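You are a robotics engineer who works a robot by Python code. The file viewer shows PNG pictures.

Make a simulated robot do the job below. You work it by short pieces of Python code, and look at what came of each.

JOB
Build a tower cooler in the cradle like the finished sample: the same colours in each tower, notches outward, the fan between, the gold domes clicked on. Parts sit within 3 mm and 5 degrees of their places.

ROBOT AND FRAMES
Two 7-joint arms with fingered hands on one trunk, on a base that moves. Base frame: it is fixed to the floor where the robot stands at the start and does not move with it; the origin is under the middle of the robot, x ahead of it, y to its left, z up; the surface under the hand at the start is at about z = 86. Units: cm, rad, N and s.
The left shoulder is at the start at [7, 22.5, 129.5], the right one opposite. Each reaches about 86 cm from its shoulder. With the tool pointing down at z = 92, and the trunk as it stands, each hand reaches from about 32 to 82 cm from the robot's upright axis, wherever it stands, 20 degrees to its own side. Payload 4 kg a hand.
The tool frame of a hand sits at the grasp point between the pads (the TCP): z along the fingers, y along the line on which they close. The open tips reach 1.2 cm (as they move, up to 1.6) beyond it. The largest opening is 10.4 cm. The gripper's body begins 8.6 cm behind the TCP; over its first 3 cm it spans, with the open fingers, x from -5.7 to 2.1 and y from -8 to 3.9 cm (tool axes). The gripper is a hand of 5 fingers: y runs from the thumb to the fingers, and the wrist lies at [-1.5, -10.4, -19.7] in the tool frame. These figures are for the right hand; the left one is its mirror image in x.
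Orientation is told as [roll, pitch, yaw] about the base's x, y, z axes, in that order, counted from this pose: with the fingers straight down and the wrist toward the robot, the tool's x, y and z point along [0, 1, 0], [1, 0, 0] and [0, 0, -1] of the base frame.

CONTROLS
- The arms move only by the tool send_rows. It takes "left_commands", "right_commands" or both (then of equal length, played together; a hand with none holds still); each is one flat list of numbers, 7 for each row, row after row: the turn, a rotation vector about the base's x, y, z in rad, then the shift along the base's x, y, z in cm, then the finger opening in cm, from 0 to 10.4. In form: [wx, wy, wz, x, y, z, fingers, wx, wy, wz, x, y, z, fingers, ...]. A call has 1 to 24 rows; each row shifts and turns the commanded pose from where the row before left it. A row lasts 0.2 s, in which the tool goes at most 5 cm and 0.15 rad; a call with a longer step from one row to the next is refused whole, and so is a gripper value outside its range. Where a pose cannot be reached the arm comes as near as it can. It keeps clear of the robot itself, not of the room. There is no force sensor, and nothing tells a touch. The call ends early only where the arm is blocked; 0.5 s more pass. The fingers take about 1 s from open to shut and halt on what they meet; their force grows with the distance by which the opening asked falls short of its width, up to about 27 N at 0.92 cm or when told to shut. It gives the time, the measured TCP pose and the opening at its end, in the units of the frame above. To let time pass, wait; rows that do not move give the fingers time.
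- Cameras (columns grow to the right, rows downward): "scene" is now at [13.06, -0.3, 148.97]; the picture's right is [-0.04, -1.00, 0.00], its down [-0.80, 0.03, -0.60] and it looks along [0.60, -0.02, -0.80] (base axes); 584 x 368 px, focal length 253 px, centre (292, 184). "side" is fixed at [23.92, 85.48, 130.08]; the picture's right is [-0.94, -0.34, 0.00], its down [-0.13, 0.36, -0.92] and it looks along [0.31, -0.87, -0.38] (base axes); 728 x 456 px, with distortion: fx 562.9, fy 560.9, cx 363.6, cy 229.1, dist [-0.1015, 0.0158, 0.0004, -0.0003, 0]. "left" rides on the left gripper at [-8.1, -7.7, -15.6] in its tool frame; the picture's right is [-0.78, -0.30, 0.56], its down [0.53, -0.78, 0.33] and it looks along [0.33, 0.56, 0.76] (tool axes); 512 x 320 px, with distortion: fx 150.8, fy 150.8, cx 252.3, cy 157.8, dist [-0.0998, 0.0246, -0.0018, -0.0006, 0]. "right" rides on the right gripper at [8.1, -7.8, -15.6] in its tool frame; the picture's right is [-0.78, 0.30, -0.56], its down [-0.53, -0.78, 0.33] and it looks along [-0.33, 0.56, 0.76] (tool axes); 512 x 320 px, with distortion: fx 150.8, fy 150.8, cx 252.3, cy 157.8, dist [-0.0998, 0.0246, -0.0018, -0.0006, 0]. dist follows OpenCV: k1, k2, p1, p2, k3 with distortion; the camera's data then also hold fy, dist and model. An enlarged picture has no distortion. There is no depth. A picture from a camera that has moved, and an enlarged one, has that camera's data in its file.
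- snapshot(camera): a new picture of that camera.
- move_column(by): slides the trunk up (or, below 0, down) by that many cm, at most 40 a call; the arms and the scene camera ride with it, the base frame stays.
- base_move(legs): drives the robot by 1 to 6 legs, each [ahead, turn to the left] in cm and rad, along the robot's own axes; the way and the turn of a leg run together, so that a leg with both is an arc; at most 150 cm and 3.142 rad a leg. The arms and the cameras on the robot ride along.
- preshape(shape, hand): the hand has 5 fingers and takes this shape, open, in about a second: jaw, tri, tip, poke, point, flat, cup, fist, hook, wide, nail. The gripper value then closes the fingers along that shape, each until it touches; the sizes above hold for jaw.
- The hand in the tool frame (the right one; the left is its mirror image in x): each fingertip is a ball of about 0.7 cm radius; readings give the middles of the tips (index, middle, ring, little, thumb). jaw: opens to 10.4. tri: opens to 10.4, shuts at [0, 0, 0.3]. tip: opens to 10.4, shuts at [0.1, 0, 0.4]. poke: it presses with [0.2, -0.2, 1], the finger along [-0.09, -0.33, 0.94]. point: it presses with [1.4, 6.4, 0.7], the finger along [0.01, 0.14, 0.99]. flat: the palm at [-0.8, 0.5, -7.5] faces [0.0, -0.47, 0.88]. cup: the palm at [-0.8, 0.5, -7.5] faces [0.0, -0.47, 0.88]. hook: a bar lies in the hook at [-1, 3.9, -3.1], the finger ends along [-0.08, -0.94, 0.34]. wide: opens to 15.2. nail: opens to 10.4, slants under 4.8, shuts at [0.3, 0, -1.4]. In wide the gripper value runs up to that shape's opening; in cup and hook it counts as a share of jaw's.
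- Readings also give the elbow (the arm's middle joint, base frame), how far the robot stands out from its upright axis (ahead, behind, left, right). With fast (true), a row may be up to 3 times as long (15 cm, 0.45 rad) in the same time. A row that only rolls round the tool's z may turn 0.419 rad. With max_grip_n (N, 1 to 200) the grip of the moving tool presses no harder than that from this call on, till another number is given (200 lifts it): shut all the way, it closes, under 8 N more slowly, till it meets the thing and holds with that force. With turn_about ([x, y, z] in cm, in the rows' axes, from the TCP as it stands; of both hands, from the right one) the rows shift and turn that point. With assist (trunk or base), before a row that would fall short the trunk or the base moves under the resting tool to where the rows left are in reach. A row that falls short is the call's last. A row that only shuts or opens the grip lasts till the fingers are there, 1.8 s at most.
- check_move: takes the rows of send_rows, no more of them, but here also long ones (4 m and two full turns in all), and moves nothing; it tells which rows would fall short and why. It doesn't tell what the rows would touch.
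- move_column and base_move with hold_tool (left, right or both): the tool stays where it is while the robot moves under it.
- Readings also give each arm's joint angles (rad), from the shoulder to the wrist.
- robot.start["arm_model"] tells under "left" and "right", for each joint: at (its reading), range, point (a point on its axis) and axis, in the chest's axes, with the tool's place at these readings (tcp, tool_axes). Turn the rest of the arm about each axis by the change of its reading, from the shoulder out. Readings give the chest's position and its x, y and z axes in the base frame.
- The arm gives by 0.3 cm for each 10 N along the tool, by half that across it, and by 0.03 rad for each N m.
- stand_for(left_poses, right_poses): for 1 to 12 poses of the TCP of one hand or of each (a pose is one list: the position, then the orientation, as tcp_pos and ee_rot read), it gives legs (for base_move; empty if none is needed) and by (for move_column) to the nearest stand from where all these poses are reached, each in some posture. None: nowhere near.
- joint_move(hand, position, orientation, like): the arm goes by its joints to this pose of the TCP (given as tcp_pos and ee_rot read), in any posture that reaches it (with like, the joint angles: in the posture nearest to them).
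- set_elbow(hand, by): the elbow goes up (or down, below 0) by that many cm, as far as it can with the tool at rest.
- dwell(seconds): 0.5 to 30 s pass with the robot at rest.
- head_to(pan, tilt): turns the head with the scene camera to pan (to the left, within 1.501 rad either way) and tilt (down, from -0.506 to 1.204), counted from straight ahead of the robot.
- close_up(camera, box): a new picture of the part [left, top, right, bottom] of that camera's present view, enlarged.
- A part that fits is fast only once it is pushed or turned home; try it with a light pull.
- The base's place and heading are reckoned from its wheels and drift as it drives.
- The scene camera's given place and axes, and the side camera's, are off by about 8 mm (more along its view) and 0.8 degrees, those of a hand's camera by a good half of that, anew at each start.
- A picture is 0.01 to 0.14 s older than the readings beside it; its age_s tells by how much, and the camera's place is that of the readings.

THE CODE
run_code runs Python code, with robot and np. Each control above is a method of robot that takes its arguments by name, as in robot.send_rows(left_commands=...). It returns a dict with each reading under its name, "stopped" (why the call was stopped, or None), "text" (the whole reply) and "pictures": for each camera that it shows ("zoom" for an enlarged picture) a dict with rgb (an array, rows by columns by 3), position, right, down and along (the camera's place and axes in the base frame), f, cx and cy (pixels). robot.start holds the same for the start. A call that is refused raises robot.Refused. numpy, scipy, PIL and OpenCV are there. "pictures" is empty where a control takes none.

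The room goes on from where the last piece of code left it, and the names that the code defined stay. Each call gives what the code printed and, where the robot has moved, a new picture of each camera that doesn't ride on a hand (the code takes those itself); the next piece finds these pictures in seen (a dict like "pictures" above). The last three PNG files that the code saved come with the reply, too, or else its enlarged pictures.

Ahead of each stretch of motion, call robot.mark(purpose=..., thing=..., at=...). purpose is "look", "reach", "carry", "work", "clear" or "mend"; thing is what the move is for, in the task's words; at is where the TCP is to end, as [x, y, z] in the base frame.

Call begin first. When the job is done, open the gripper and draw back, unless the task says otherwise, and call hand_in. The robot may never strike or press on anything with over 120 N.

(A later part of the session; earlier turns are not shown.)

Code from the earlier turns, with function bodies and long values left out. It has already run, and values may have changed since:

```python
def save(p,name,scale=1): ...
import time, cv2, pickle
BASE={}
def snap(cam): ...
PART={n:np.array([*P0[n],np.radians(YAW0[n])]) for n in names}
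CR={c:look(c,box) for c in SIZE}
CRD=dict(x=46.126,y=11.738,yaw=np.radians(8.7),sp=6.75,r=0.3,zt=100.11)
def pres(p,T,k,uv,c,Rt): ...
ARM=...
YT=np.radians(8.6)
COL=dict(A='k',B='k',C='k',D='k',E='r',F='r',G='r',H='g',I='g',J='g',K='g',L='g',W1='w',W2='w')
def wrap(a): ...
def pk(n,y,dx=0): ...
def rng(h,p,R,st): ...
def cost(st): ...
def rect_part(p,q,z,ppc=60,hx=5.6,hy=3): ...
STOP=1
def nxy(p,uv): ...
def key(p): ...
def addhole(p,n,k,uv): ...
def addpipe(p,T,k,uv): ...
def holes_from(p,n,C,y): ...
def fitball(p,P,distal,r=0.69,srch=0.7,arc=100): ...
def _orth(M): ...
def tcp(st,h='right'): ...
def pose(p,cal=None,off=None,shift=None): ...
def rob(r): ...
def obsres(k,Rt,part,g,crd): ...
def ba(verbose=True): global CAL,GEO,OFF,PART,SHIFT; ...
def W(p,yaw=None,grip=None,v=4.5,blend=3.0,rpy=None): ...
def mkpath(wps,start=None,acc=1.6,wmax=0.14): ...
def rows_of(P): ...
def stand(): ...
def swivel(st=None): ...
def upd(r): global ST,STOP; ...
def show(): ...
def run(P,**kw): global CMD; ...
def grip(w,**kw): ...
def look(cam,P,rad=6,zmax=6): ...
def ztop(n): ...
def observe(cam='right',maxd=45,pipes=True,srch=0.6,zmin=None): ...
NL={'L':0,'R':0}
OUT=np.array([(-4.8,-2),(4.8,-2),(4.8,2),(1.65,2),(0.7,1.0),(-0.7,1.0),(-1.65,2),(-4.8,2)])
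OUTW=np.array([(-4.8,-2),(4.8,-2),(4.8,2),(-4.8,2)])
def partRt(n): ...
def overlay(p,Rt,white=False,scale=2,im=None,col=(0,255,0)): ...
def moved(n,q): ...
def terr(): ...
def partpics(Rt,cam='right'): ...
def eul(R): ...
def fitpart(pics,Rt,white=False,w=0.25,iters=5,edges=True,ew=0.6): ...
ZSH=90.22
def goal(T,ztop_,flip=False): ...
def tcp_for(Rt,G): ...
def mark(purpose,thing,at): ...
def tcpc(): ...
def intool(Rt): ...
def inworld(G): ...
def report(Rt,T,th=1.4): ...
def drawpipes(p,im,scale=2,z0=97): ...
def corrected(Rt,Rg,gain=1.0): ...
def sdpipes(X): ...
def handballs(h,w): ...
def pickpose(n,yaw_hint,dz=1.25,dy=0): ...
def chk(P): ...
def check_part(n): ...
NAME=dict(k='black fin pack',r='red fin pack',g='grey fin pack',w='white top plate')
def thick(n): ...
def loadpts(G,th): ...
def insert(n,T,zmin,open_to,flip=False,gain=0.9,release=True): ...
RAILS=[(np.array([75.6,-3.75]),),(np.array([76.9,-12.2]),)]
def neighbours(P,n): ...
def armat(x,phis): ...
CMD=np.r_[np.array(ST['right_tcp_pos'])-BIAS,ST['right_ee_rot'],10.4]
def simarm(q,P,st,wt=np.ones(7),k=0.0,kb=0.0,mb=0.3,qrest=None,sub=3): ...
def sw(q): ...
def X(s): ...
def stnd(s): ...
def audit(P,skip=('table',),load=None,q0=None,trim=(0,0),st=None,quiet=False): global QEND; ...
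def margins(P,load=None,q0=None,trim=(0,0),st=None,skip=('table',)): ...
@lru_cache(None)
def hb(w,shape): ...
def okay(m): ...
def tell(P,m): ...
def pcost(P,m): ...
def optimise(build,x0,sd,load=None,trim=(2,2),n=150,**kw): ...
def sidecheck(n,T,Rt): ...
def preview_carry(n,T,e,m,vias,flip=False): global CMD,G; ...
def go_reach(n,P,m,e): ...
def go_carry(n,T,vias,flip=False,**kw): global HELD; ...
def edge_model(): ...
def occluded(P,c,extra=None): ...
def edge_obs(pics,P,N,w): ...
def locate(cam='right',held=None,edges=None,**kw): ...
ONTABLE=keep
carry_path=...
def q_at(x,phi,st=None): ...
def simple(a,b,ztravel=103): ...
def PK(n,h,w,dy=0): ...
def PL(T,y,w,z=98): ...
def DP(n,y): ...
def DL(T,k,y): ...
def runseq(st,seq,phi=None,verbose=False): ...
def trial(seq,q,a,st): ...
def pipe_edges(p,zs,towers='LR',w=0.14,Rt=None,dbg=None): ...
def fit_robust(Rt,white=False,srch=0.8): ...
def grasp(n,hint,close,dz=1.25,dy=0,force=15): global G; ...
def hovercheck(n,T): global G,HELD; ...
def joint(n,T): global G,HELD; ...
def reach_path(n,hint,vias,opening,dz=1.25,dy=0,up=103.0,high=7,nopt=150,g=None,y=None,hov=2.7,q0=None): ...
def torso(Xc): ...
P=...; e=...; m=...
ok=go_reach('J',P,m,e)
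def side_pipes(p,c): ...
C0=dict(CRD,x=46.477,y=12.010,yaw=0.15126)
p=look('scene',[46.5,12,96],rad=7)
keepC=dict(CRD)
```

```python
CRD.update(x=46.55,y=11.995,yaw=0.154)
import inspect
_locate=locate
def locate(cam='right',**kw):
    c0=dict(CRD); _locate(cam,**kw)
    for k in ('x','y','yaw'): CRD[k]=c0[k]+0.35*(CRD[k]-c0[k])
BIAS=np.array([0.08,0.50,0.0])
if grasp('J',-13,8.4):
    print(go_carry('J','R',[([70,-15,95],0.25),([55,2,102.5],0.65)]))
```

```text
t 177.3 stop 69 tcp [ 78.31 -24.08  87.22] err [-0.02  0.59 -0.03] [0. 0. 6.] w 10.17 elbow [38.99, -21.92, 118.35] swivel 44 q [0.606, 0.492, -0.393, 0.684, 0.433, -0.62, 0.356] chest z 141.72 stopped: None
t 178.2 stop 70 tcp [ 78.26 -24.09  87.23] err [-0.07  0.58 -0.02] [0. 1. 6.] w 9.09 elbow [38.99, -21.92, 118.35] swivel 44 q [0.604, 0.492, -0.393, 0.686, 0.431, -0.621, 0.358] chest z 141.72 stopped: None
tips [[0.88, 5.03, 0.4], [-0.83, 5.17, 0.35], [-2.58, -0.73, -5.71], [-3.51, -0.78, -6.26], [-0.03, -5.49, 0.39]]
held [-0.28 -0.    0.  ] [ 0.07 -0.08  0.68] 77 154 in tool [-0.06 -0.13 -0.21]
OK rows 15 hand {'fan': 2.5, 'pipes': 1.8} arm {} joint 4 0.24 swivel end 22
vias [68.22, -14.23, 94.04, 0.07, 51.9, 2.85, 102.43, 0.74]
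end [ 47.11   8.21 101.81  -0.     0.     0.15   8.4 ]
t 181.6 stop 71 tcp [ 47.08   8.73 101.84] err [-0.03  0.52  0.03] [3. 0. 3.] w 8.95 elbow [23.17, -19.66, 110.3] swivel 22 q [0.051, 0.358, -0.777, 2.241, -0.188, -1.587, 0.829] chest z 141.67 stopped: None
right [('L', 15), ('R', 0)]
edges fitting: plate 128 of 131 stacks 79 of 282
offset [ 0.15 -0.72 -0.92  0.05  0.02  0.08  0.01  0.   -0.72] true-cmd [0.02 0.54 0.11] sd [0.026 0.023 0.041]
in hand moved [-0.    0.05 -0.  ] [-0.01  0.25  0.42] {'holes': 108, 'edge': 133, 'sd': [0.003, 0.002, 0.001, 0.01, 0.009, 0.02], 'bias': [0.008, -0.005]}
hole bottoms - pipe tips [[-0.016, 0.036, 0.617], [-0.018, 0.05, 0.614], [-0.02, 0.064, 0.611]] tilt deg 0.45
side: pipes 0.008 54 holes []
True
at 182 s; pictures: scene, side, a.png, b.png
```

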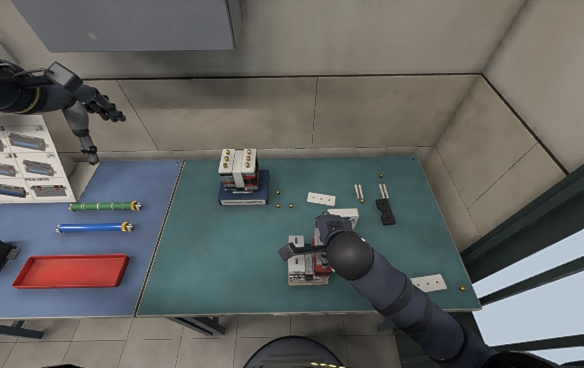

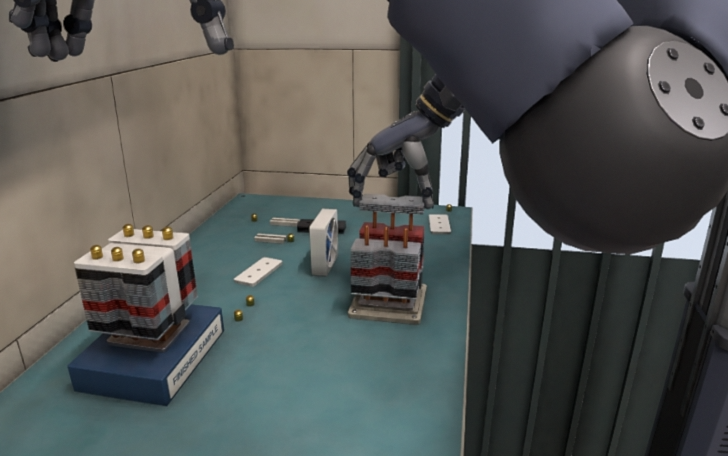

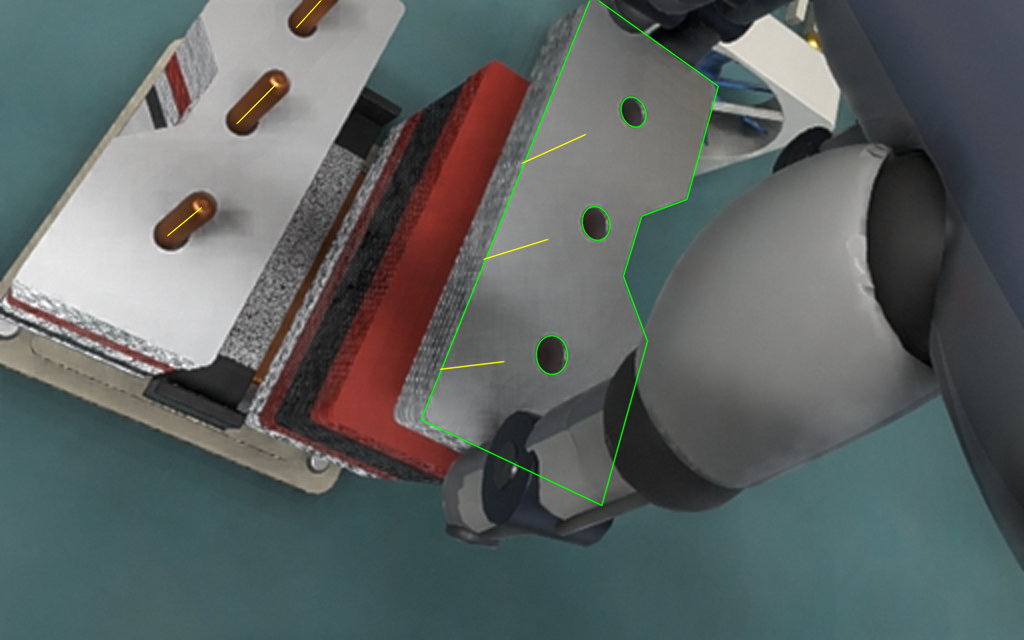

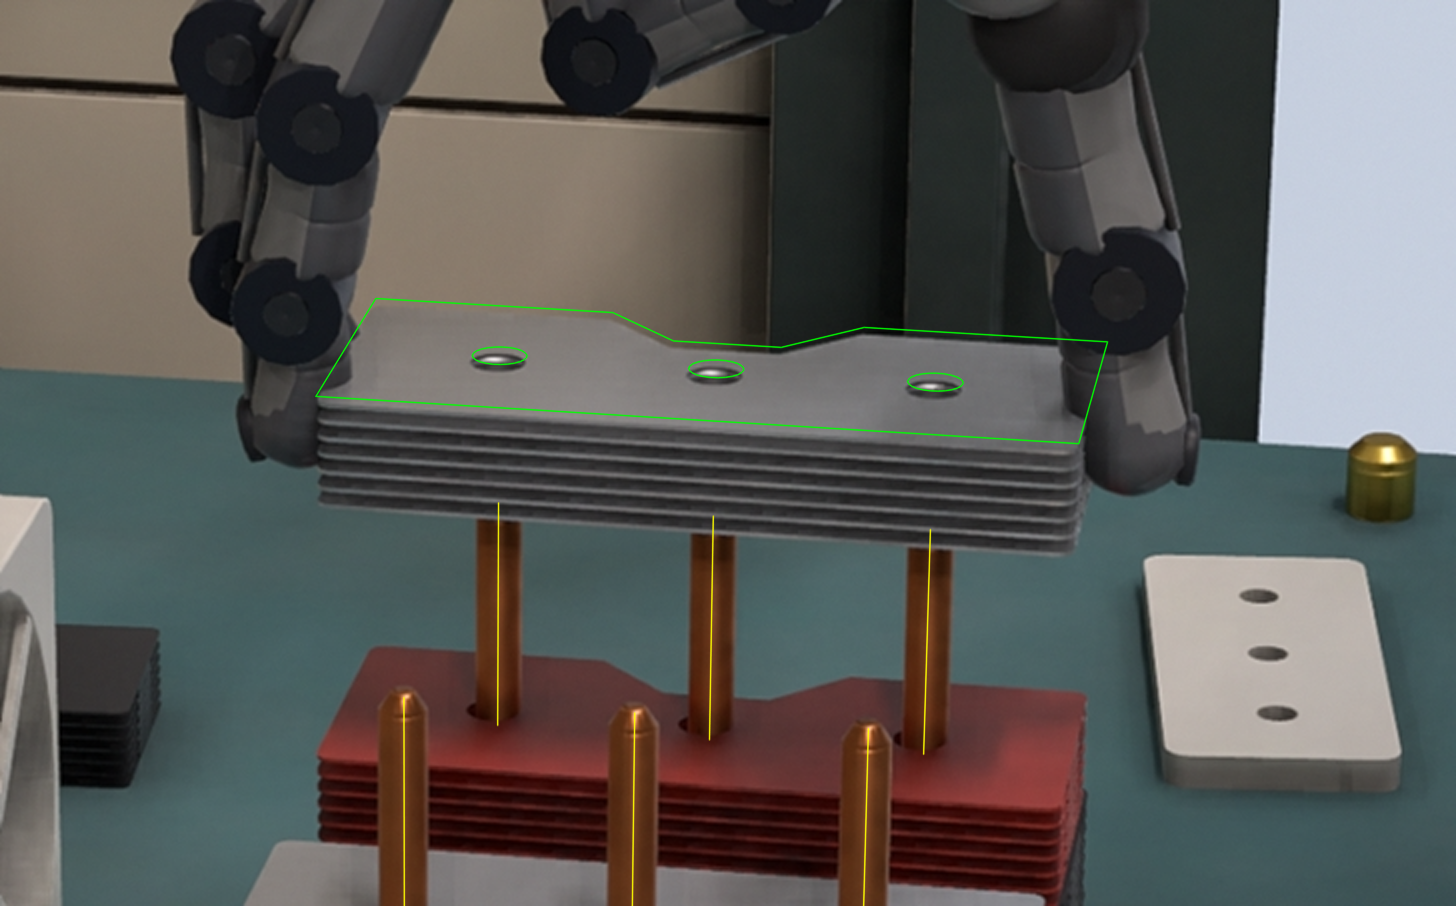

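```python
import inspect
insert('J','R',96.3,10.4)
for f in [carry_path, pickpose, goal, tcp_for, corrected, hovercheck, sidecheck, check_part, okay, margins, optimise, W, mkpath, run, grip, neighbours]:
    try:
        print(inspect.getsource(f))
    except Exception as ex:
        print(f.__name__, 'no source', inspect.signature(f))
```

```text
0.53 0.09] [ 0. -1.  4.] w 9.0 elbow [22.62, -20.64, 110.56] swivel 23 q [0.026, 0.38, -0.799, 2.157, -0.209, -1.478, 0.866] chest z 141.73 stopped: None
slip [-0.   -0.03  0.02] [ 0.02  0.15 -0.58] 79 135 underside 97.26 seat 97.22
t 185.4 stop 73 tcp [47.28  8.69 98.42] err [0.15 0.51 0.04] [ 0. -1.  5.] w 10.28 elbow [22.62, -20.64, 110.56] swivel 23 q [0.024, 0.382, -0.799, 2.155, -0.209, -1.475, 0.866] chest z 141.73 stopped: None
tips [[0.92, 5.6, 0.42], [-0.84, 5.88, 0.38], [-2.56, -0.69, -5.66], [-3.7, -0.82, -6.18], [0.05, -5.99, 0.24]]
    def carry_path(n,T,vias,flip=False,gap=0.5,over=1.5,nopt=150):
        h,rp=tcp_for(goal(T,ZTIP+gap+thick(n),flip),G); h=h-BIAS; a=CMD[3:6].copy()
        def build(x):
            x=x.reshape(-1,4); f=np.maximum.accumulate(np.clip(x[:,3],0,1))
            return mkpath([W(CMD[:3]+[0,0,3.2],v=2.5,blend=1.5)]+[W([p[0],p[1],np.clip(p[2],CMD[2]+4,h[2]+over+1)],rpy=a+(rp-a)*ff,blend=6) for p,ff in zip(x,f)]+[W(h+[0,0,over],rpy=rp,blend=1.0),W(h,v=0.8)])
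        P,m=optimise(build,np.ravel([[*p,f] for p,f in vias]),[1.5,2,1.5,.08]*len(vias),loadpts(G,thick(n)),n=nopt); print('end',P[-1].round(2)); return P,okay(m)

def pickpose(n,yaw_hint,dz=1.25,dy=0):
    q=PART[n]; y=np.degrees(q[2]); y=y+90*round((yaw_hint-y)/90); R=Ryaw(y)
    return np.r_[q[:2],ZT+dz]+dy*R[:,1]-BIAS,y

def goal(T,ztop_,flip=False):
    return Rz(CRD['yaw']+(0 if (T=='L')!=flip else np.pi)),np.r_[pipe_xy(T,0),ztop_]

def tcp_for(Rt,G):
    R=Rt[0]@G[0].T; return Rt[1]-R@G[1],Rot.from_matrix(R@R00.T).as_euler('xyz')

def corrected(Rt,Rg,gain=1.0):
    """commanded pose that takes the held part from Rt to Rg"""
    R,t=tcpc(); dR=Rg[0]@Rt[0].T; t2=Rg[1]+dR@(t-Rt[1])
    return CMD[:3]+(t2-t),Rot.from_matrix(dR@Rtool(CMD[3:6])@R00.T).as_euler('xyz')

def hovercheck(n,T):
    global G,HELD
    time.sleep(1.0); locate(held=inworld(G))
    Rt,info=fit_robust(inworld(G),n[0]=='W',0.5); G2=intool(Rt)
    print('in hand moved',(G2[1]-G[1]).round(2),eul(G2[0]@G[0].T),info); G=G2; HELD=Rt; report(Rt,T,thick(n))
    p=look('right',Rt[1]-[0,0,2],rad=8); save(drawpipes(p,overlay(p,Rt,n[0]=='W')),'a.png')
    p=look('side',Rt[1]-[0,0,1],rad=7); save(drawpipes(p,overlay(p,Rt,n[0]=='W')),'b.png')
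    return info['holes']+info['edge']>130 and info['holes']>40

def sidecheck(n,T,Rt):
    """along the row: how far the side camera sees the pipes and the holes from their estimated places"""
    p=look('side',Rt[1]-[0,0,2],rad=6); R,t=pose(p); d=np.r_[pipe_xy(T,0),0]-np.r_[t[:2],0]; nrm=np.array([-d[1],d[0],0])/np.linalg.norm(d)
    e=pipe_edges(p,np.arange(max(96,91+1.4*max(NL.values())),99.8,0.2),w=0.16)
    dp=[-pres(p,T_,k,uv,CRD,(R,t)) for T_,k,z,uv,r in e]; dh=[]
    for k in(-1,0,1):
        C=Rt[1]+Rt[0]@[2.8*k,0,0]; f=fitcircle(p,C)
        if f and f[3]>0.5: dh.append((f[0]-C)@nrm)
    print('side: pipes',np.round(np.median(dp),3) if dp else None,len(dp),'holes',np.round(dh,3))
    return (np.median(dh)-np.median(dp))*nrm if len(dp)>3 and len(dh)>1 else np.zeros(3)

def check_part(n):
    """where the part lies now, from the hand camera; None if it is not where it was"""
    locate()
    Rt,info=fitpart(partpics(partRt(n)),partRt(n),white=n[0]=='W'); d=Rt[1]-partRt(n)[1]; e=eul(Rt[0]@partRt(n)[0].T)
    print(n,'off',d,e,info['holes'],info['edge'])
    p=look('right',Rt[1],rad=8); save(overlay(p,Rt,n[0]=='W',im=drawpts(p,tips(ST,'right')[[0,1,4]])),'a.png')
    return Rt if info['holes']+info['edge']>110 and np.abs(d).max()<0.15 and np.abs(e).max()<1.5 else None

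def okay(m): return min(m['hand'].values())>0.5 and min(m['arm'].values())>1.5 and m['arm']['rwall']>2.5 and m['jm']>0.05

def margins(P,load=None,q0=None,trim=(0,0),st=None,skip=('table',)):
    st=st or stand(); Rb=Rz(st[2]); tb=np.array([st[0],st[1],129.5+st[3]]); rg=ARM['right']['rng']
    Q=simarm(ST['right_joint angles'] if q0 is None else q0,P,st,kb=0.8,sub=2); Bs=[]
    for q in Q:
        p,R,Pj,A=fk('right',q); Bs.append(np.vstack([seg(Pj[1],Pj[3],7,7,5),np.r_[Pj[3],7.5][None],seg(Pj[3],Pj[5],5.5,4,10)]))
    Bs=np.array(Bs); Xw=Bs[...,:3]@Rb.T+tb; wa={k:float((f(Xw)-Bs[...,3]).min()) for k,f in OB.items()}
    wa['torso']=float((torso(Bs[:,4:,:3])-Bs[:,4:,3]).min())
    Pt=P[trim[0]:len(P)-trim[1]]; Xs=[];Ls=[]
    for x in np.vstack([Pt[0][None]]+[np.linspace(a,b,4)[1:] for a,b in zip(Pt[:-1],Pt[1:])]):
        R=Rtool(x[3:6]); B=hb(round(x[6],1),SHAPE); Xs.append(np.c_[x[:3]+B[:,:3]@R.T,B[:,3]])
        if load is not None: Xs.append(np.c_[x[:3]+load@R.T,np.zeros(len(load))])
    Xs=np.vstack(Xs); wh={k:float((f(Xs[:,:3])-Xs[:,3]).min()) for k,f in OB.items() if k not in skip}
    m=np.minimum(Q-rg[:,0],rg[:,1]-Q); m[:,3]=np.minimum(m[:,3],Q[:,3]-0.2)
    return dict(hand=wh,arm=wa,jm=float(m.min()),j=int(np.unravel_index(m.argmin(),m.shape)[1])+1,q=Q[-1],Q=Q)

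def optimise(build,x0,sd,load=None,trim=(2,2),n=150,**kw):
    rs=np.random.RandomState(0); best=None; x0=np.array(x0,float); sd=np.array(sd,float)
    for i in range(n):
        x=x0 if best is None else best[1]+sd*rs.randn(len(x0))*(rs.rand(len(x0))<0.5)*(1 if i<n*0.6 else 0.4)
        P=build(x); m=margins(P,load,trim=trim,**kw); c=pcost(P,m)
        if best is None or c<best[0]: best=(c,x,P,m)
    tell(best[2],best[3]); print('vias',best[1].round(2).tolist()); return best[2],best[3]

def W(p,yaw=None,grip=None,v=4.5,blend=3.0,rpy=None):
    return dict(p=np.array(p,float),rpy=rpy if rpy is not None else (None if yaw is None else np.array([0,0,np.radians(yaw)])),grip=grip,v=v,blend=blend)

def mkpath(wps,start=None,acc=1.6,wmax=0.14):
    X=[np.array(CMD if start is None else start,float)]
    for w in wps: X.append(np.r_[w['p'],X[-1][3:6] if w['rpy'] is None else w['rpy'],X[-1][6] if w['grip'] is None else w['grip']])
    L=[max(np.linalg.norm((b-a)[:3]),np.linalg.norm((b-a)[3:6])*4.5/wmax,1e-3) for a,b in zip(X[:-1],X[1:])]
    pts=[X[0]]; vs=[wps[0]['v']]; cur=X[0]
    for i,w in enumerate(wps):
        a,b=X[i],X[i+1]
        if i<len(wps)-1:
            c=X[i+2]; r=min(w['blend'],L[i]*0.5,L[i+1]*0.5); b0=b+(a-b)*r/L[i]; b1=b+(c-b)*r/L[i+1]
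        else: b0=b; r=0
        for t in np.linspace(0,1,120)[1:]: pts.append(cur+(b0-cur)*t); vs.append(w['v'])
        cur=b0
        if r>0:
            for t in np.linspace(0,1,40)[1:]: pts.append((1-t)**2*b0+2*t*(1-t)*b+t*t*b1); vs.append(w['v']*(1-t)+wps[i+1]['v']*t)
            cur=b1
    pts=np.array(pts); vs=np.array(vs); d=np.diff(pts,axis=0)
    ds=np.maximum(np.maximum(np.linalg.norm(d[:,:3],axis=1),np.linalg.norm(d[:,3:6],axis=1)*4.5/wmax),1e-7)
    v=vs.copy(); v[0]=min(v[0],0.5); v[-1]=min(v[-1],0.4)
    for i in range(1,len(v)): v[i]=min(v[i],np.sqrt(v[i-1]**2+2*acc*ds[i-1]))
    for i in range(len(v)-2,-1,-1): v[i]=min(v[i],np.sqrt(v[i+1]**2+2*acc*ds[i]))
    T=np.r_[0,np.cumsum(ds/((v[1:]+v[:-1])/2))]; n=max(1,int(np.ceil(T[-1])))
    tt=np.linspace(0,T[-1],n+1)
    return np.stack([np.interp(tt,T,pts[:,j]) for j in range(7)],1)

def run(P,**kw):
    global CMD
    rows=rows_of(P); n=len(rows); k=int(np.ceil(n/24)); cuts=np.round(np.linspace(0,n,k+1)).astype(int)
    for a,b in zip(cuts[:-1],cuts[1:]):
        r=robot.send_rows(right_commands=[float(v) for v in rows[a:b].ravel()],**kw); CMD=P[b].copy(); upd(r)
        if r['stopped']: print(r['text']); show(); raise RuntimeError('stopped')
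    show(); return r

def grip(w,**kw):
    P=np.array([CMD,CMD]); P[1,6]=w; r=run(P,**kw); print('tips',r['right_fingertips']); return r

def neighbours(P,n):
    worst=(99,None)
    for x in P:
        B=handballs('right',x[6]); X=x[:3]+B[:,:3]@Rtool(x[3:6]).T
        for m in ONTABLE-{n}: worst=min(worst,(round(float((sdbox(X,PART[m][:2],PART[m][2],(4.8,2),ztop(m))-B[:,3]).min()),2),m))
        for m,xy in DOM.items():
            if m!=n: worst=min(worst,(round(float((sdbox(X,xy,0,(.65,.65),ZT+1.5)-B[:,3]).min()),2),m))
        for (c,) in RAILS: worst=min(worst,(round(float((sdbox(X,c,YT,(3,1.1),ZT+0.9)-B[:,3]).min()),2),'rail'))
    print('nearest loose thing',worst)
at 185 s; pictures: scene, side, b.png, a.png
```

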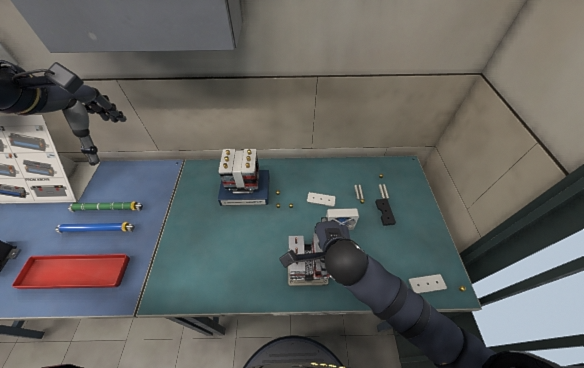

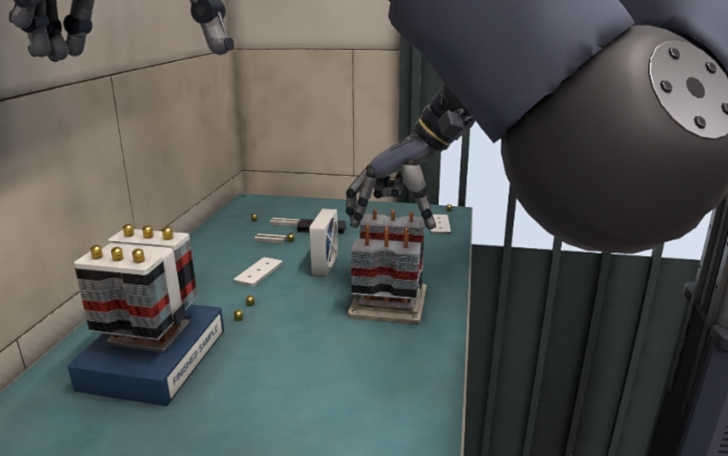

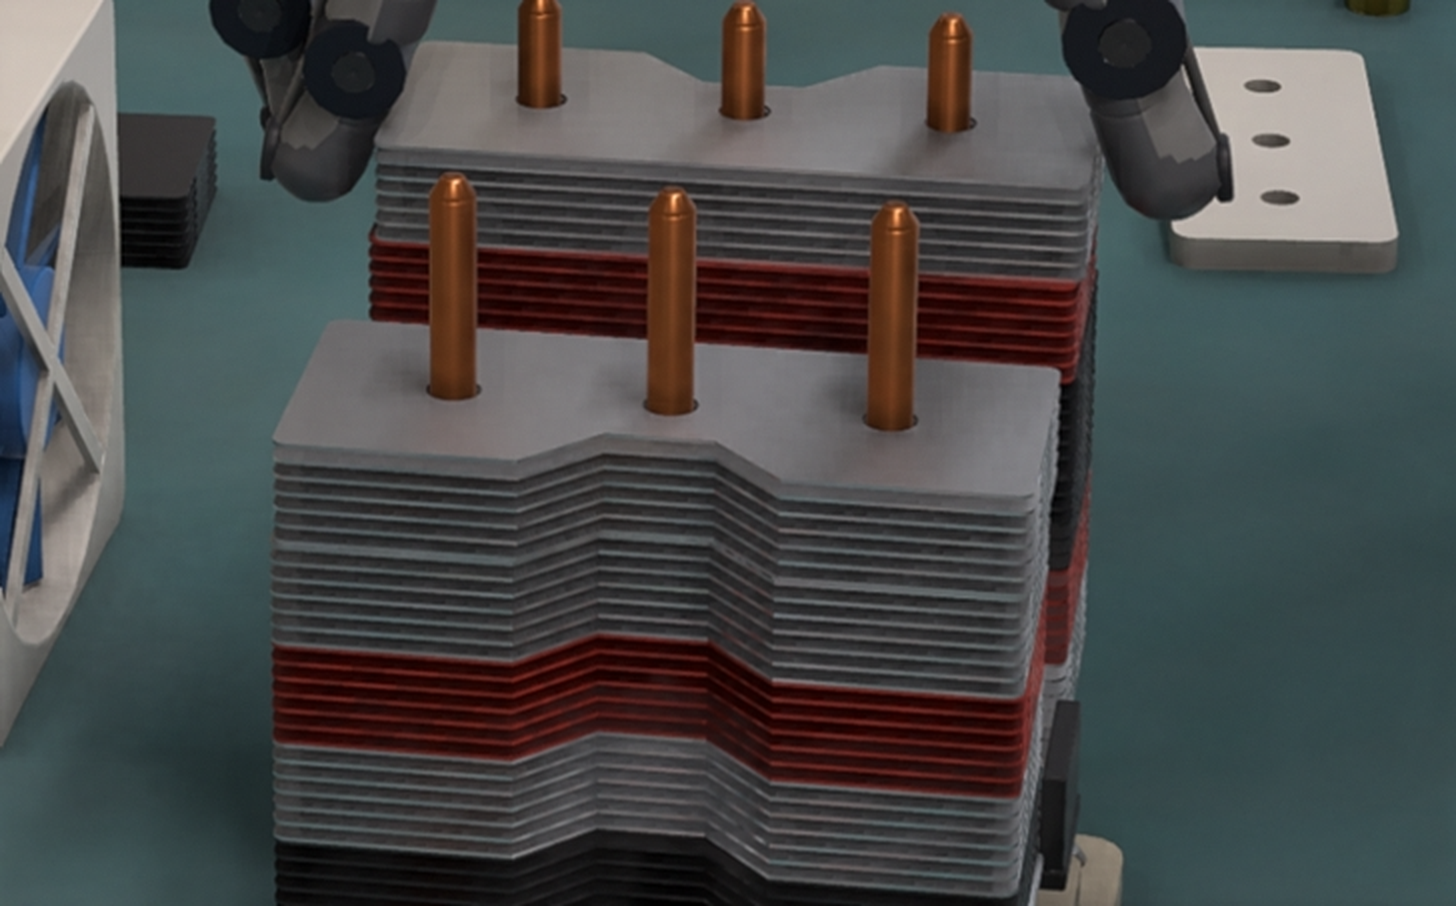

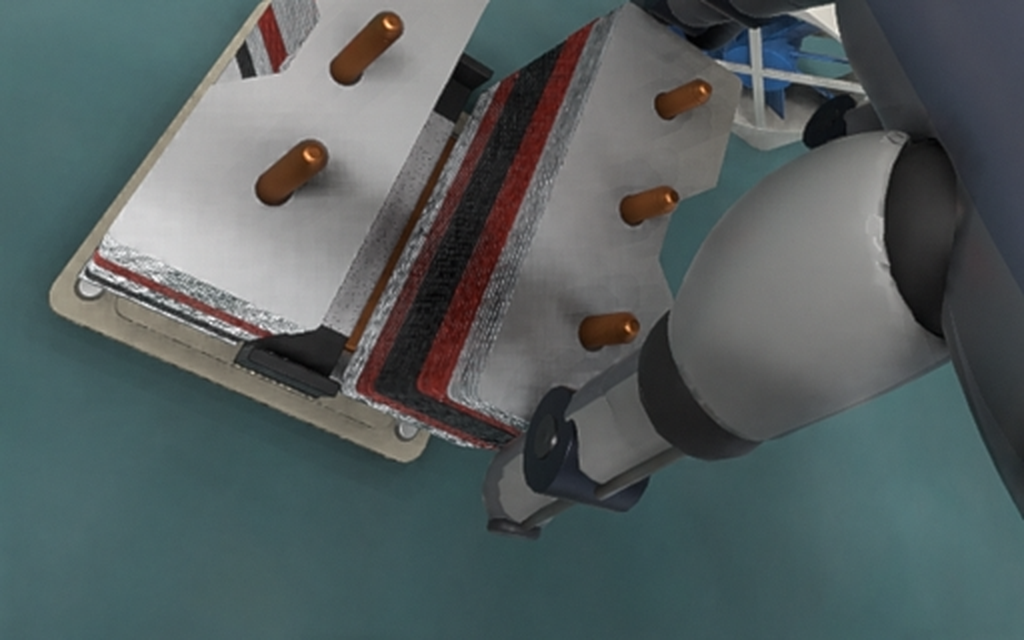

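```python
print(PART['D'],ONTABLE,NL)
P,m,e=reach_path('D',13,[((54,2,103),0.3),((63,-8,99),0.8)],10.4)
preview_carry('D','L',e,m,[((64,-7,98),0.3),((54,7,103),0.8)])
```

```text
[ 68.415 -12.415   0.225] {'W2', 'W1', 'D'} {'L': 5, 'R': 6}
OK rows 13 hand {'cooler': 2.6, 'pipes': 2.5} arm {'rwall': 4.8} joint 4 0.26 swivel end 54
vias [57.24, 0.6, 104.91, -0.0, 64.5, -6.73, 98.53, 0.92]
nearest loose thing (-0.75, 'rail')
[[47.1, 8.2, 98.4, 0.2], [47.1, 8.2, 102.2, 0.2], [53.2, 3.6, 103.6, 0.2], [59.6, -1.8, 102.1, 0.2], [64.7, -7.4, 98.1, 0.2], [68.2, -12.7, 93.5, 0.2], [68.3, -12.9, 90.0, 0.2]]
OK rows 13 hand {'fan': 2.5, 'pipes': 2.1} arm {'rwall': 5.2} joint 4 0.3 swivel end 14
vias [62.12, -7.77, 97.5, 0.44, 51.96, 6.43, 106.28, 0.76]
end [ 45.95  14.86 101.87   0.     0.     0.15  10.4 ]
at 185 s; pictures: none, as the robot has not moved
```

```python
print(RAILS,YT)
p=look('scene',[72,-10,86.5],rad=11); im=overlay(p,partRt('D'),False); save(im,'a.png',2) if isinstance(im,dict) else save(im,'a.png')
```

```text
[(array([75.6 , -3.75]),), (array([ 76.9, -12.2]),)] 0.15009831567151233
at 185 s; pictures: a.png
```

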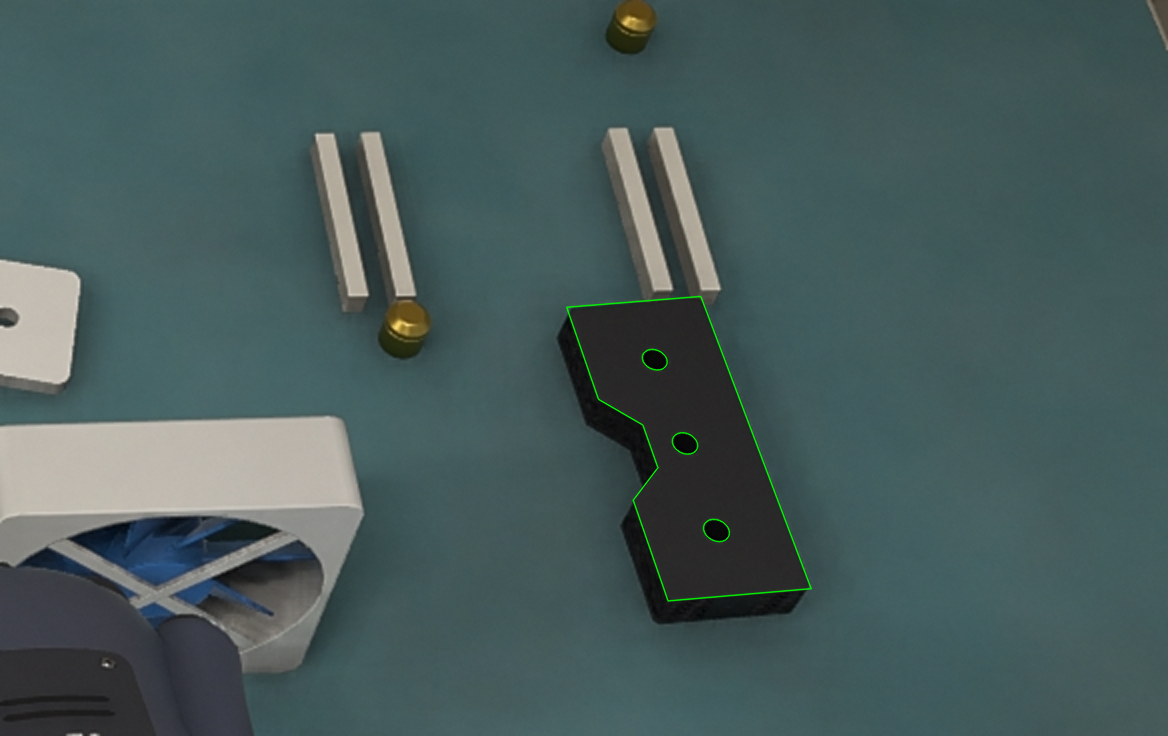

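```python
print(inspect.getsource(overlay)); 
for k,v in globals().copy().items():
    if k.isupper() and isinstance(v,(np.ndarray,list,tuple,float,int)) and np.size(v)<40: 
        try: print(k,np.round(v,2).tolist())
        except Exception: pass
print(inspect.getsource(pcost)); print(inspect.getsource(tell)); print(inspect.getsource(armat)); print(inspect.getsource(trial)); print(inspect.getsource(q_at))
```

```text
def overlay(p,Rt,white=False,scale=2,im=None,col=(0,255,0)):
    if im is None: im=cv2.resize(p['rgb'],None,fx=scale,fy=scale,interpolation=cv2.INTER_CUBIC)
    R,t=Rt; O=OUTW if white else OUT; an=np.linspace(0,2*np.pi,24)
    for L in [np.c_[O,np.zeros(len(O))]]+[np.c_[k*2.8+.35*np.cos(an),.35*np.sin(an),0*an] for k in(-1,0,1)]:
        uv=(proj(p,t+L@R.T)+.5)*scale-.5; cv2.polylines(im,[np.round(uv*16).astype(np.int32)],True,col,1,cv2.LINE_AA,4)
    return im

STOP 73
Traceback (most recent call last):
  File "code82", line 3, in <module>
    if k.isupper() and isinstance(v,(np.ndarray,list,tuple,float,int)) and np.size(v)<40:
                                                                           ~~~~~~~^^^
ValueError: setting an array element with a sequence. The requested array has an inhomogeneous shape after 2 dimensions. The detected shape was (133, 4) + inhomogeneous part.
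at 185 s; pictures: none, as the robot has not moved
```

```python
print(np.round(OUT,2).tolist(),np.round(OUTW,2).tolist())
for hint,dy in ((103,-0.3),(-77,0.3)):
    P,m,e=reach_path('D',hint,[((54,2,103),0.3),((63,-8,99),0.8)],4.8,dz=1.3,dy=dy)
    preview_carry('D','L',e,m,[((64,-7,98),0.3),((54,7,103),0.8)])
```

```text
[[-4.8, -2.0], [4.8, -2.0], [4.8, 2.0], [1.65, 2.0], [0.7, 1.0], [-0.7, 1.0], [-1.65, 2.0], [-4.8, 2.0]] [[-4.8, -2.0], [4.8, -2.0], [4.8, 2.0], [-4.8, 2.0]]
OK rows 17 hand {'cooler': 2.8, 'fan': 2.8, 'pipes': 2.5} arm {'rwall': 4.9} joint 4 0.15 swivel end 58
vias [57.82, 4.86, 105.5, 0.31, 65.61, -0.54, 97.91, 0.57]
nearest loose thing (3.64, 'rail')
[[47.1, 8.2, 98.4, 0.2], [47.2, 8.2, 102.4, 0.2], [52.6, 6.5, 103.5, 0.4], [58.2, 4.3, 103.1, 0.7], [63.3, 1.0, 99.7, 1.0], [66.2, -3.3, 97.2, 1.2], [67.3, -8.2, 95.7, 1.5], [68.3, -12.9, 93.8, 1.8], [68.4, -13.2, 90.0, 1.8]]
NOT OK rows 13 hand {'cooler': 2.7, 'fan': 2.2, 'pipes': 1.6} arm {} joint 4 -1.91 swivel end 179
vias [63.75, -6.82, 98.42, 0.26, 55.38, 6.41, 103.21, 0.7]
end [ 46.    14.56 101.92   0.     0.     1.72   4.8 ]
OK rows 16 hand {'cooler': 1.9, 'fan': 2.5, 'pipes': 1.8} arm {} joint 4 0.25 swivel end 15
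vias [50.64, 4.32, 101.06, 0.19, 61.92, -7.99, 96.21, 0.69]
nearest loose thing (4.02, 'rail')
[[47.1, 8.2, 98.4, 0.2], [47.2, 8.1, 102.3, 0.2], [50.5, 4.5, 101.2, -0.1], [54.5, 0.1, 99.4, -0.4], [58.7, -4.4, 97.6, -0.7], [62.7, -8.5, 96.0, -0.9], [66.5, -11.7, 94.9, -1.2], [68.4, -13.2, 91.2, -1.3], [68.4, -13.2, 87.3, -1.3]]
NOT OK rows 14 hand {'cooler': 2.7, 'pipes': 1.4} arm {'torso': -5.6} joint 2 -0.12 swivel end -27
vias [65.24, -14.45, 101.22, 0.36, 51.87, 4.25, 102.53, 0.78]
end [ 46.    14.56 101.92   0.     0.    -1.42   4.8 ]
at 185 s; pictures: none, as the robot has not moved
```

```python
P,m,e=reach_path('D',103,[((57.8,4.9,105),0.3),((65.6,-0.5,98),0.6)],4.8,dz=1.3,dy=-0.3)
print(m['Q'][::3].round(2)); print(ARM['right']['rng'].round(2)); print(stand())
armat(e,[0,20,40,60])
```

```text
OK rows 17 hand {'cooler': 2.8, 'fan': 2.5, 'pipes': 2.3} arm {'rwall': 4.9} joint 4 0.15 swivel end 59
vias [58.26, 4.54, 102.37, 0.26, 66.06, -0.64, 97.58, 0.59]
nearest loose thing (3.64, 'rail')
[[47.1, 8.2, 98.4, 0.2], [47.2, 8.2, 102.4, 0.2], [54.0, 5.9, 102.6, 0.4], [59.8, 3.5, 101.3, 0.7], [63.8, 0.9, 99.0, 1.0], [66.4, -2.9, 97.1, 1.2], [67.4, -8.0, 95.7, 1.5], [68.4, -12.9, 93.8, 1.8], [68.4, -13.2, 90.0, 1.8]]
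[[ 0.03  0.39 -0.79  2.2  -0.2  -1.51  0.86]
 [ 0.2   0.53 -0.65  2.14  0.22 -1.38  0.57]
 [ 0.4   0.68 -0.66  1.79  0.79 -1.03 -0.03]
 [ 0.57  0.69 -0.71  1.36  1.34 -1.03 -0.87]
 [ 0.73  0.64 -0.71  0.91  1.57 -1.33 -1.6 ]
 [ 0.88  0.46 -0.75  0.35  1.56 -1.4  -2.06]]
[[-1.15  2.97]
 [-0.4   2.57]
 [-2.57  2.57]
 [ 0.03  2.51]
 [-2.86  2.86]
 [-2.01  2.01]
 [-3.    3.  ]]
(8.19, 11.07, np.float64(0.15794828894009846), 12.22999999999999)
none
at 185 s; pictures: none, as the robot has not moved
```

```python
r=np.radians
def X(x,y,z,yaw,w): return np.array([x,y,z,0,0,r(yaw),w])
st0=stand()
Dg=X(68.4,-13.2,87.3,103,4.8); Lp=X(46,14.6,98.5,98.8,4.8); Rp=X(47,8.2,99.6,98.8,4.8); Lc=X(46,14.9,99.6,98.8,4.8)
W1g=X(70.8,9.0,87.2,-3.8,5); W2g=X(45.9,-22.9,87.2,15.6,5); Fg=X(61,2.5,94.3,100,10.4); Fp=X(46.5,11.5,98.3,8.8,10.4)
for h in (9,8,7,6,5):
    st=(*st0[:3],h); print('trunk',h)
    for ph in (58,40):
        try: q=q_at(Dg,ph,st)
        except Exception as ex: print('  D unreachable'); continue
        print('  q at D',q.round(2))
        q,a=trial([('L',Lp),('W1',W1g),('Lc',Lc),('W2',W2g),('Rc',Rp),('f',Fg),('F',Fp)],q,Dg,st)
```

```text
trunk 9
  q at D [ 0.86  0.48 -0.75  0.41  1.55 -1.41 -2.02]
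L: w2.7 j4 0.31 s51 | W1: w8.7 j4 0.49 s31 | Lc: w8.9 j4 0.49 s50 | W2: w-8.0 j4 0.15 s127 | Rc: w-7.9 j1 -0.15 s138 | f: w10.0 j1 -0.35 s142 | F: w8.6 j1 -0.40 s119
  q at D [ 0.83  0.43 -0.42  0.41  1.25 -1.47 -2.04]
L: w7.4 j4 0.31 s29 | W1: w15.3 j2 0.37 s8 | Lc: w15.6 j2 0.38 s29 | W2: w5.4 j4 0.15 s53 | Rc: w3.3 j4 0.19 s38 | f: w9.5 j6 0.42 s40 | F: w9.1 j6 0.10 s16
trunk 8
  q at D [ 0.84  0.51 -0.73  0.5   1.55 -1.42 -1.97]
L: w2.7 j4 0.38 s50 | W1: w8.8 j4 0.47 s32 | Lc: w9.0 j4 0.48 s50 | W2: w-8.0 j4 0.13 s130 | Rc: w-8.0 j1 -0.11 s139 | f: w10.7 j1 -0.31 s144 | F: w8.8 j1 -0.38 s119
  q at D [ 0.79  0.45 -0.41  0.5   1.25 -1.5  -1.98]
L: w7.4 j6 0.33 s29 | W1: w15.5 j2 0.38 s8 | Lc: w15.8 j2 0.38 s28 | W2: w5.7 j4 0.13 s51 | Rc: w3.6 j4 0.17 s38 | f: w9.6 j6 0.40 s40 | F: w9.2 j6 0.06 s17
trunk 7
  q at D [ 0.83  0.54 -0.72  0.57  1.55 -1.43 -1.92]
L: w2.6 j4 0.44 s50 | W1: w8.8 j4 0.46 s32 | Lc: w9.0 j4 0.46 s50 | W2: w-8.0 j4 0.12 s132 | Rc: w-8.0 j2 -0.11 s140 | f: w11.2 j1 -0.27 s146 | F: w8.9 j2 -0.36 s120
  q at D [ 0.77  0.47 -0.39  0.57  1.25 -1.52 -1.94]
L: w7.3 j6 0.31 s29 | W1: w15.6 j6 0.39 s9 | Lc: w15.9 j6 0.38 s28 | W2: w5.8 j4 0.12 s50 | Rc: w3.7 j4 0.15 s37 | f: w9.6 j6 0.38 s39 | F: w9.3 j6 0.02 s19
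trunk 6
  q at D [ 0.81  0.56 -0.71  0.63  1.54 -1.45 -1.88]
L: w2.5 j4 0.46 s50 | W1: w8.8 j4 0.45 s34 | Lc: w9.0 j4 0.45 s50 | W2: w-8.0 j4 0.10 s133 | Rc: w-8.0 j2 -0.12 s141 | f: w11.3 j1 -0.24 s147 | F: w9.0 j2 -0.35 s120
  q at D [ 0.76  0.48 -0.39  0.63  1.25 -1.54 -1.9 ]
L: w7.2 j6 0.29 s29 | W1: w15.6 j6 0.37 s11 | Lc: w15.9 j6 0.36 s28 | W2: w5.7 j4 0.10 s49 | Rc: w3.6 j4 0.14 s37 | f: w9.6 j6 0.36 s39 | F: w9.3 j6 -0.02 s22
trunk 5
  q at D [ 0.81  0.58 -0.71  0.69  1.54 -1.46 -1.85]
L: w2.4 j4 0.44 s50 | W1: w8.8 j4 0.43 s35 | Lc: w9.0 j4 0.43 s50 | W2: w-8.0 j4 0.08 s134 | Rc: w-8.0 j2 -0.14 s142 | f: w11.3 j1 -0.21 s147 | F: w9.0 j2 -0.35 s120
  q at D [ 0.75  0.5  -0.38  0.69  1.25 -1.56 -1.87]
L: w7.1 j6 0.28 s29 | W1: w15.4 j6 0.36 s13 | Lc: w15.7 j6 0.35 s29 | W2: w5.2 j4 0.08 s49 | Rc: w3.2 j4 0.12 s38 | f: w9.4 j6 0.35 s40 | F: w9.0 j6 -0.05 s27
at 185 s; pictures: none, as the robot has not moved
```

```python
g,y=pickpose('D',103,1.3,-0.3)
P,m,e=reach_path('D',103,[((57.8,4.9,105),0.3),((65.6,-0.5,99.5),0.6)],4.8,g=g+[0,0,3.7],y=y,high=5.5)
if okay(m) and chk(P):
    mark('reach',NAME[COL['D']],g); run(P)
    r=robot.move_column(by=-3.7); upd(r); CMD[2]-=3.7; show(); time.sleep(0.7)
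    print(check_part('D') is not None)
    e=np.r_[g,0,0,np.radians(y),4.8]; armat(CMD,[20,30,40,50,60])
```

```text
OK rows 17 hand {'cooler': 2.8, 'fan': 2.8, 'pipes': 2.3} arm {'rwall': 5.0} joint 4 0.26 swivel end 58
vias [56.56, 5.21, 105.45, 0.17, 65.56, -0.5, 97.98, 0.62]
nearest loose thing (5.67, 'd4')
[[47.1, 8.2, 98.4, 0.2], [47.2, 8.2, 102.3, 0.2], [54.7, 5.7, 103.6, 0.4], [59.3, 3.4, 102.1, 0.7], [62.7, 1.3, 99.9, 0.9], [65.5, -1.6, 98.1, 1.2], [67.0, -6.8, 97.3, 1.5], [68.2, -12.2, 96.7, 1.7], [68.4, -13.2, 93.7, 1.8]]
t 189.0 stop 74 tcp [ 68.4  -12.63  93.62] err [-0.    0.58 -0.12] [1. 6. 2.] w 4.69 elbow [43.03, -22.99, 123.04] swivel 57 q [0.806, 0.562, -0.7, 0.66, 1.531, -1.452, -1.859] chest z 141.73 stopped: None
t 190.1 stop 75 tcp [ 68.27 -12.69  90.11] err [-0.13  0.52  0.07] [-0.  6.  1.] w 4.69 elbow [42.71, -23.06, 119.46] swivel 58 q [0.81, 0.569, -0.721, 0.667, 1.548, -1.443, -1.852] chest z 138.08 stopped: None
right [('D', 3, [-0.17, -0.17]), ('W1', 3, [-0.17, -0.17])]
offset [-1.19 -0.56 -0.38  0.14  0.13  0.05  0.    0.    0.  ] true-cmd [0.01 0.64 0.12] sd [0.013 0.016 0.035]
D off [-0.007 -0.021  0.049] [-0.25  0.26  0.08] 168 169
True
20 [ 0.73  0.38 -0.04  0.64  0.92 -1.64 -1.95] [ 42.2 -18.7 116.6] wall 20.4
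30 [ 0.74  0.43 -0.21  0.64  1.08 -1.6  -1.92] [ 42.2 -20.1 117.2] wall 19.1
40 [ 0.76  0.48 -0.39  0.64  1.25 -1.54 -1.89] [ 42.3 -21.3 117.9] wall 17.9
50 [ 0.79  0.53 -0.57  0.64  1.41 -1.49 -1.88] [ 42.5 -22.4 118.8] wall 16.8
60 [ 0.82  0.57 -0.75  0.64  1.58 -1.43 -1.88] [ 42.8 -23.3 119.8] wall 15.8
at 190 s; pictures: scene, side, a.png
```

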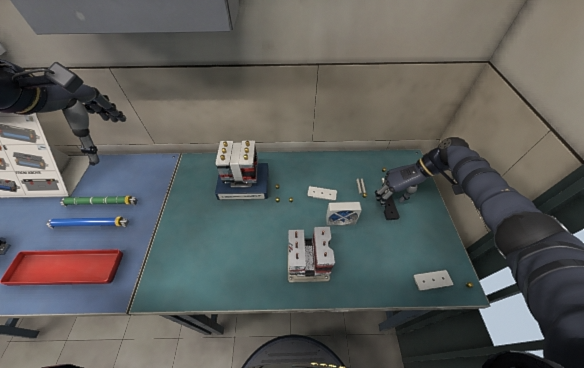

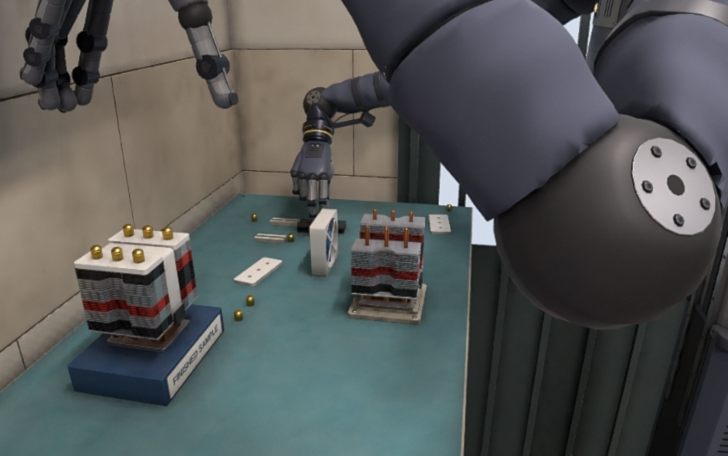

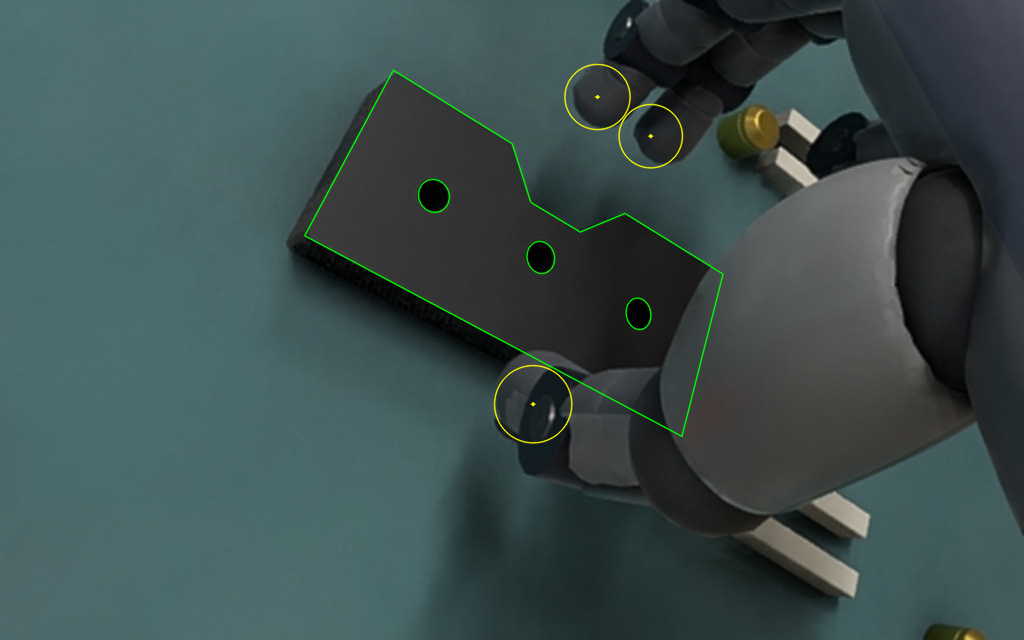

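```python
mark('reach',NAME[COL['D']],CMD)
r=robot.set_elbow(hand='right',by=-2.4); upd(r); show(); time.sleep(0.7)
if check_part('D') is not None:
    print(grasp('D',103,2.4,dz=1.3,dy=-0.28))
    P,ok=carry_path('D','L',[((64,-7,98),0.3),((54,7,103),0.8)])
```

```text
t 191.1 stop 76 tcp [ 68.4  -12.61  90.01] err [-0.    0.6  -0.03] [ 1.  4. -2.] w 4.69 elbow [42.29, -20.8, 117.48] swivel 38 q [0.747, 0.469, -0.349, 0.656, 1.215, -1.559, -1.881] chest z 138.0 stopped: None
right [('D', 3, [-0.12, -0.08]), ('W1', 3, [-0.08, -0.21])]
offset [ 0.02 -0.62  1.9   0.08  0.07  0.07  0.    0.    0.  ] true-cmd [0.08 0.67 0.05] sd [0.013 0.016 0.036]
D off [-0.009 -0.024  0.059] [-0.31  0.2   0.07] 168 167
t 192.1 stop 77 tcp [ 68.39 -12.76  87.33] err [-0.01  0.53  0.02] [ 1.  5. -1.] w 4.69 elbow [43.25, -19.41, 118.26] swivel 37 q [0.796, 0.426, -0.365, 0.478, 1.197, -1.497, -1.99] chest z 138.0 stopped: None
t 193.2 stop 78 tcp [ 68.38 -12.78  87.33] err [-0.02  0.51  0.02] [-1.  5. -1.] w 3.16 elbow [43.74, -19.46, 118.03] swivel 37 q [0.794, 0.428, -0.365, 0.48, 1.199, -1.499, -1.988] chest z 138.0 stopped: None
tips [[0.75, 2.12, 0.35], [-0.9, 2.17, 0.32], [-2.48, -0.73, -5.99], [-3.61, -0.8, -6.58], [-0.01, -2.01, 0.22]]
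held [-0.15  0.11  0.1 ] [-1.68 -0.48  0.94] 112 136 in tool [ 0.    0.49 -0.21]
True
OK rows 13 hand {'cooler': 3.0, 'fan': 2.5, 'pipes': 1.8} arm {} joint 6 0.34 swivel end 25
vias [61.66, -6.8, 98.63, 0.24, 53.74, 5.26, 103.33, 0.55]
end [ 46.02  14.38 101.8    0.01  -0.03   1.71   2.4 ]
at 193 s; pictures: scene, side, a.png
```

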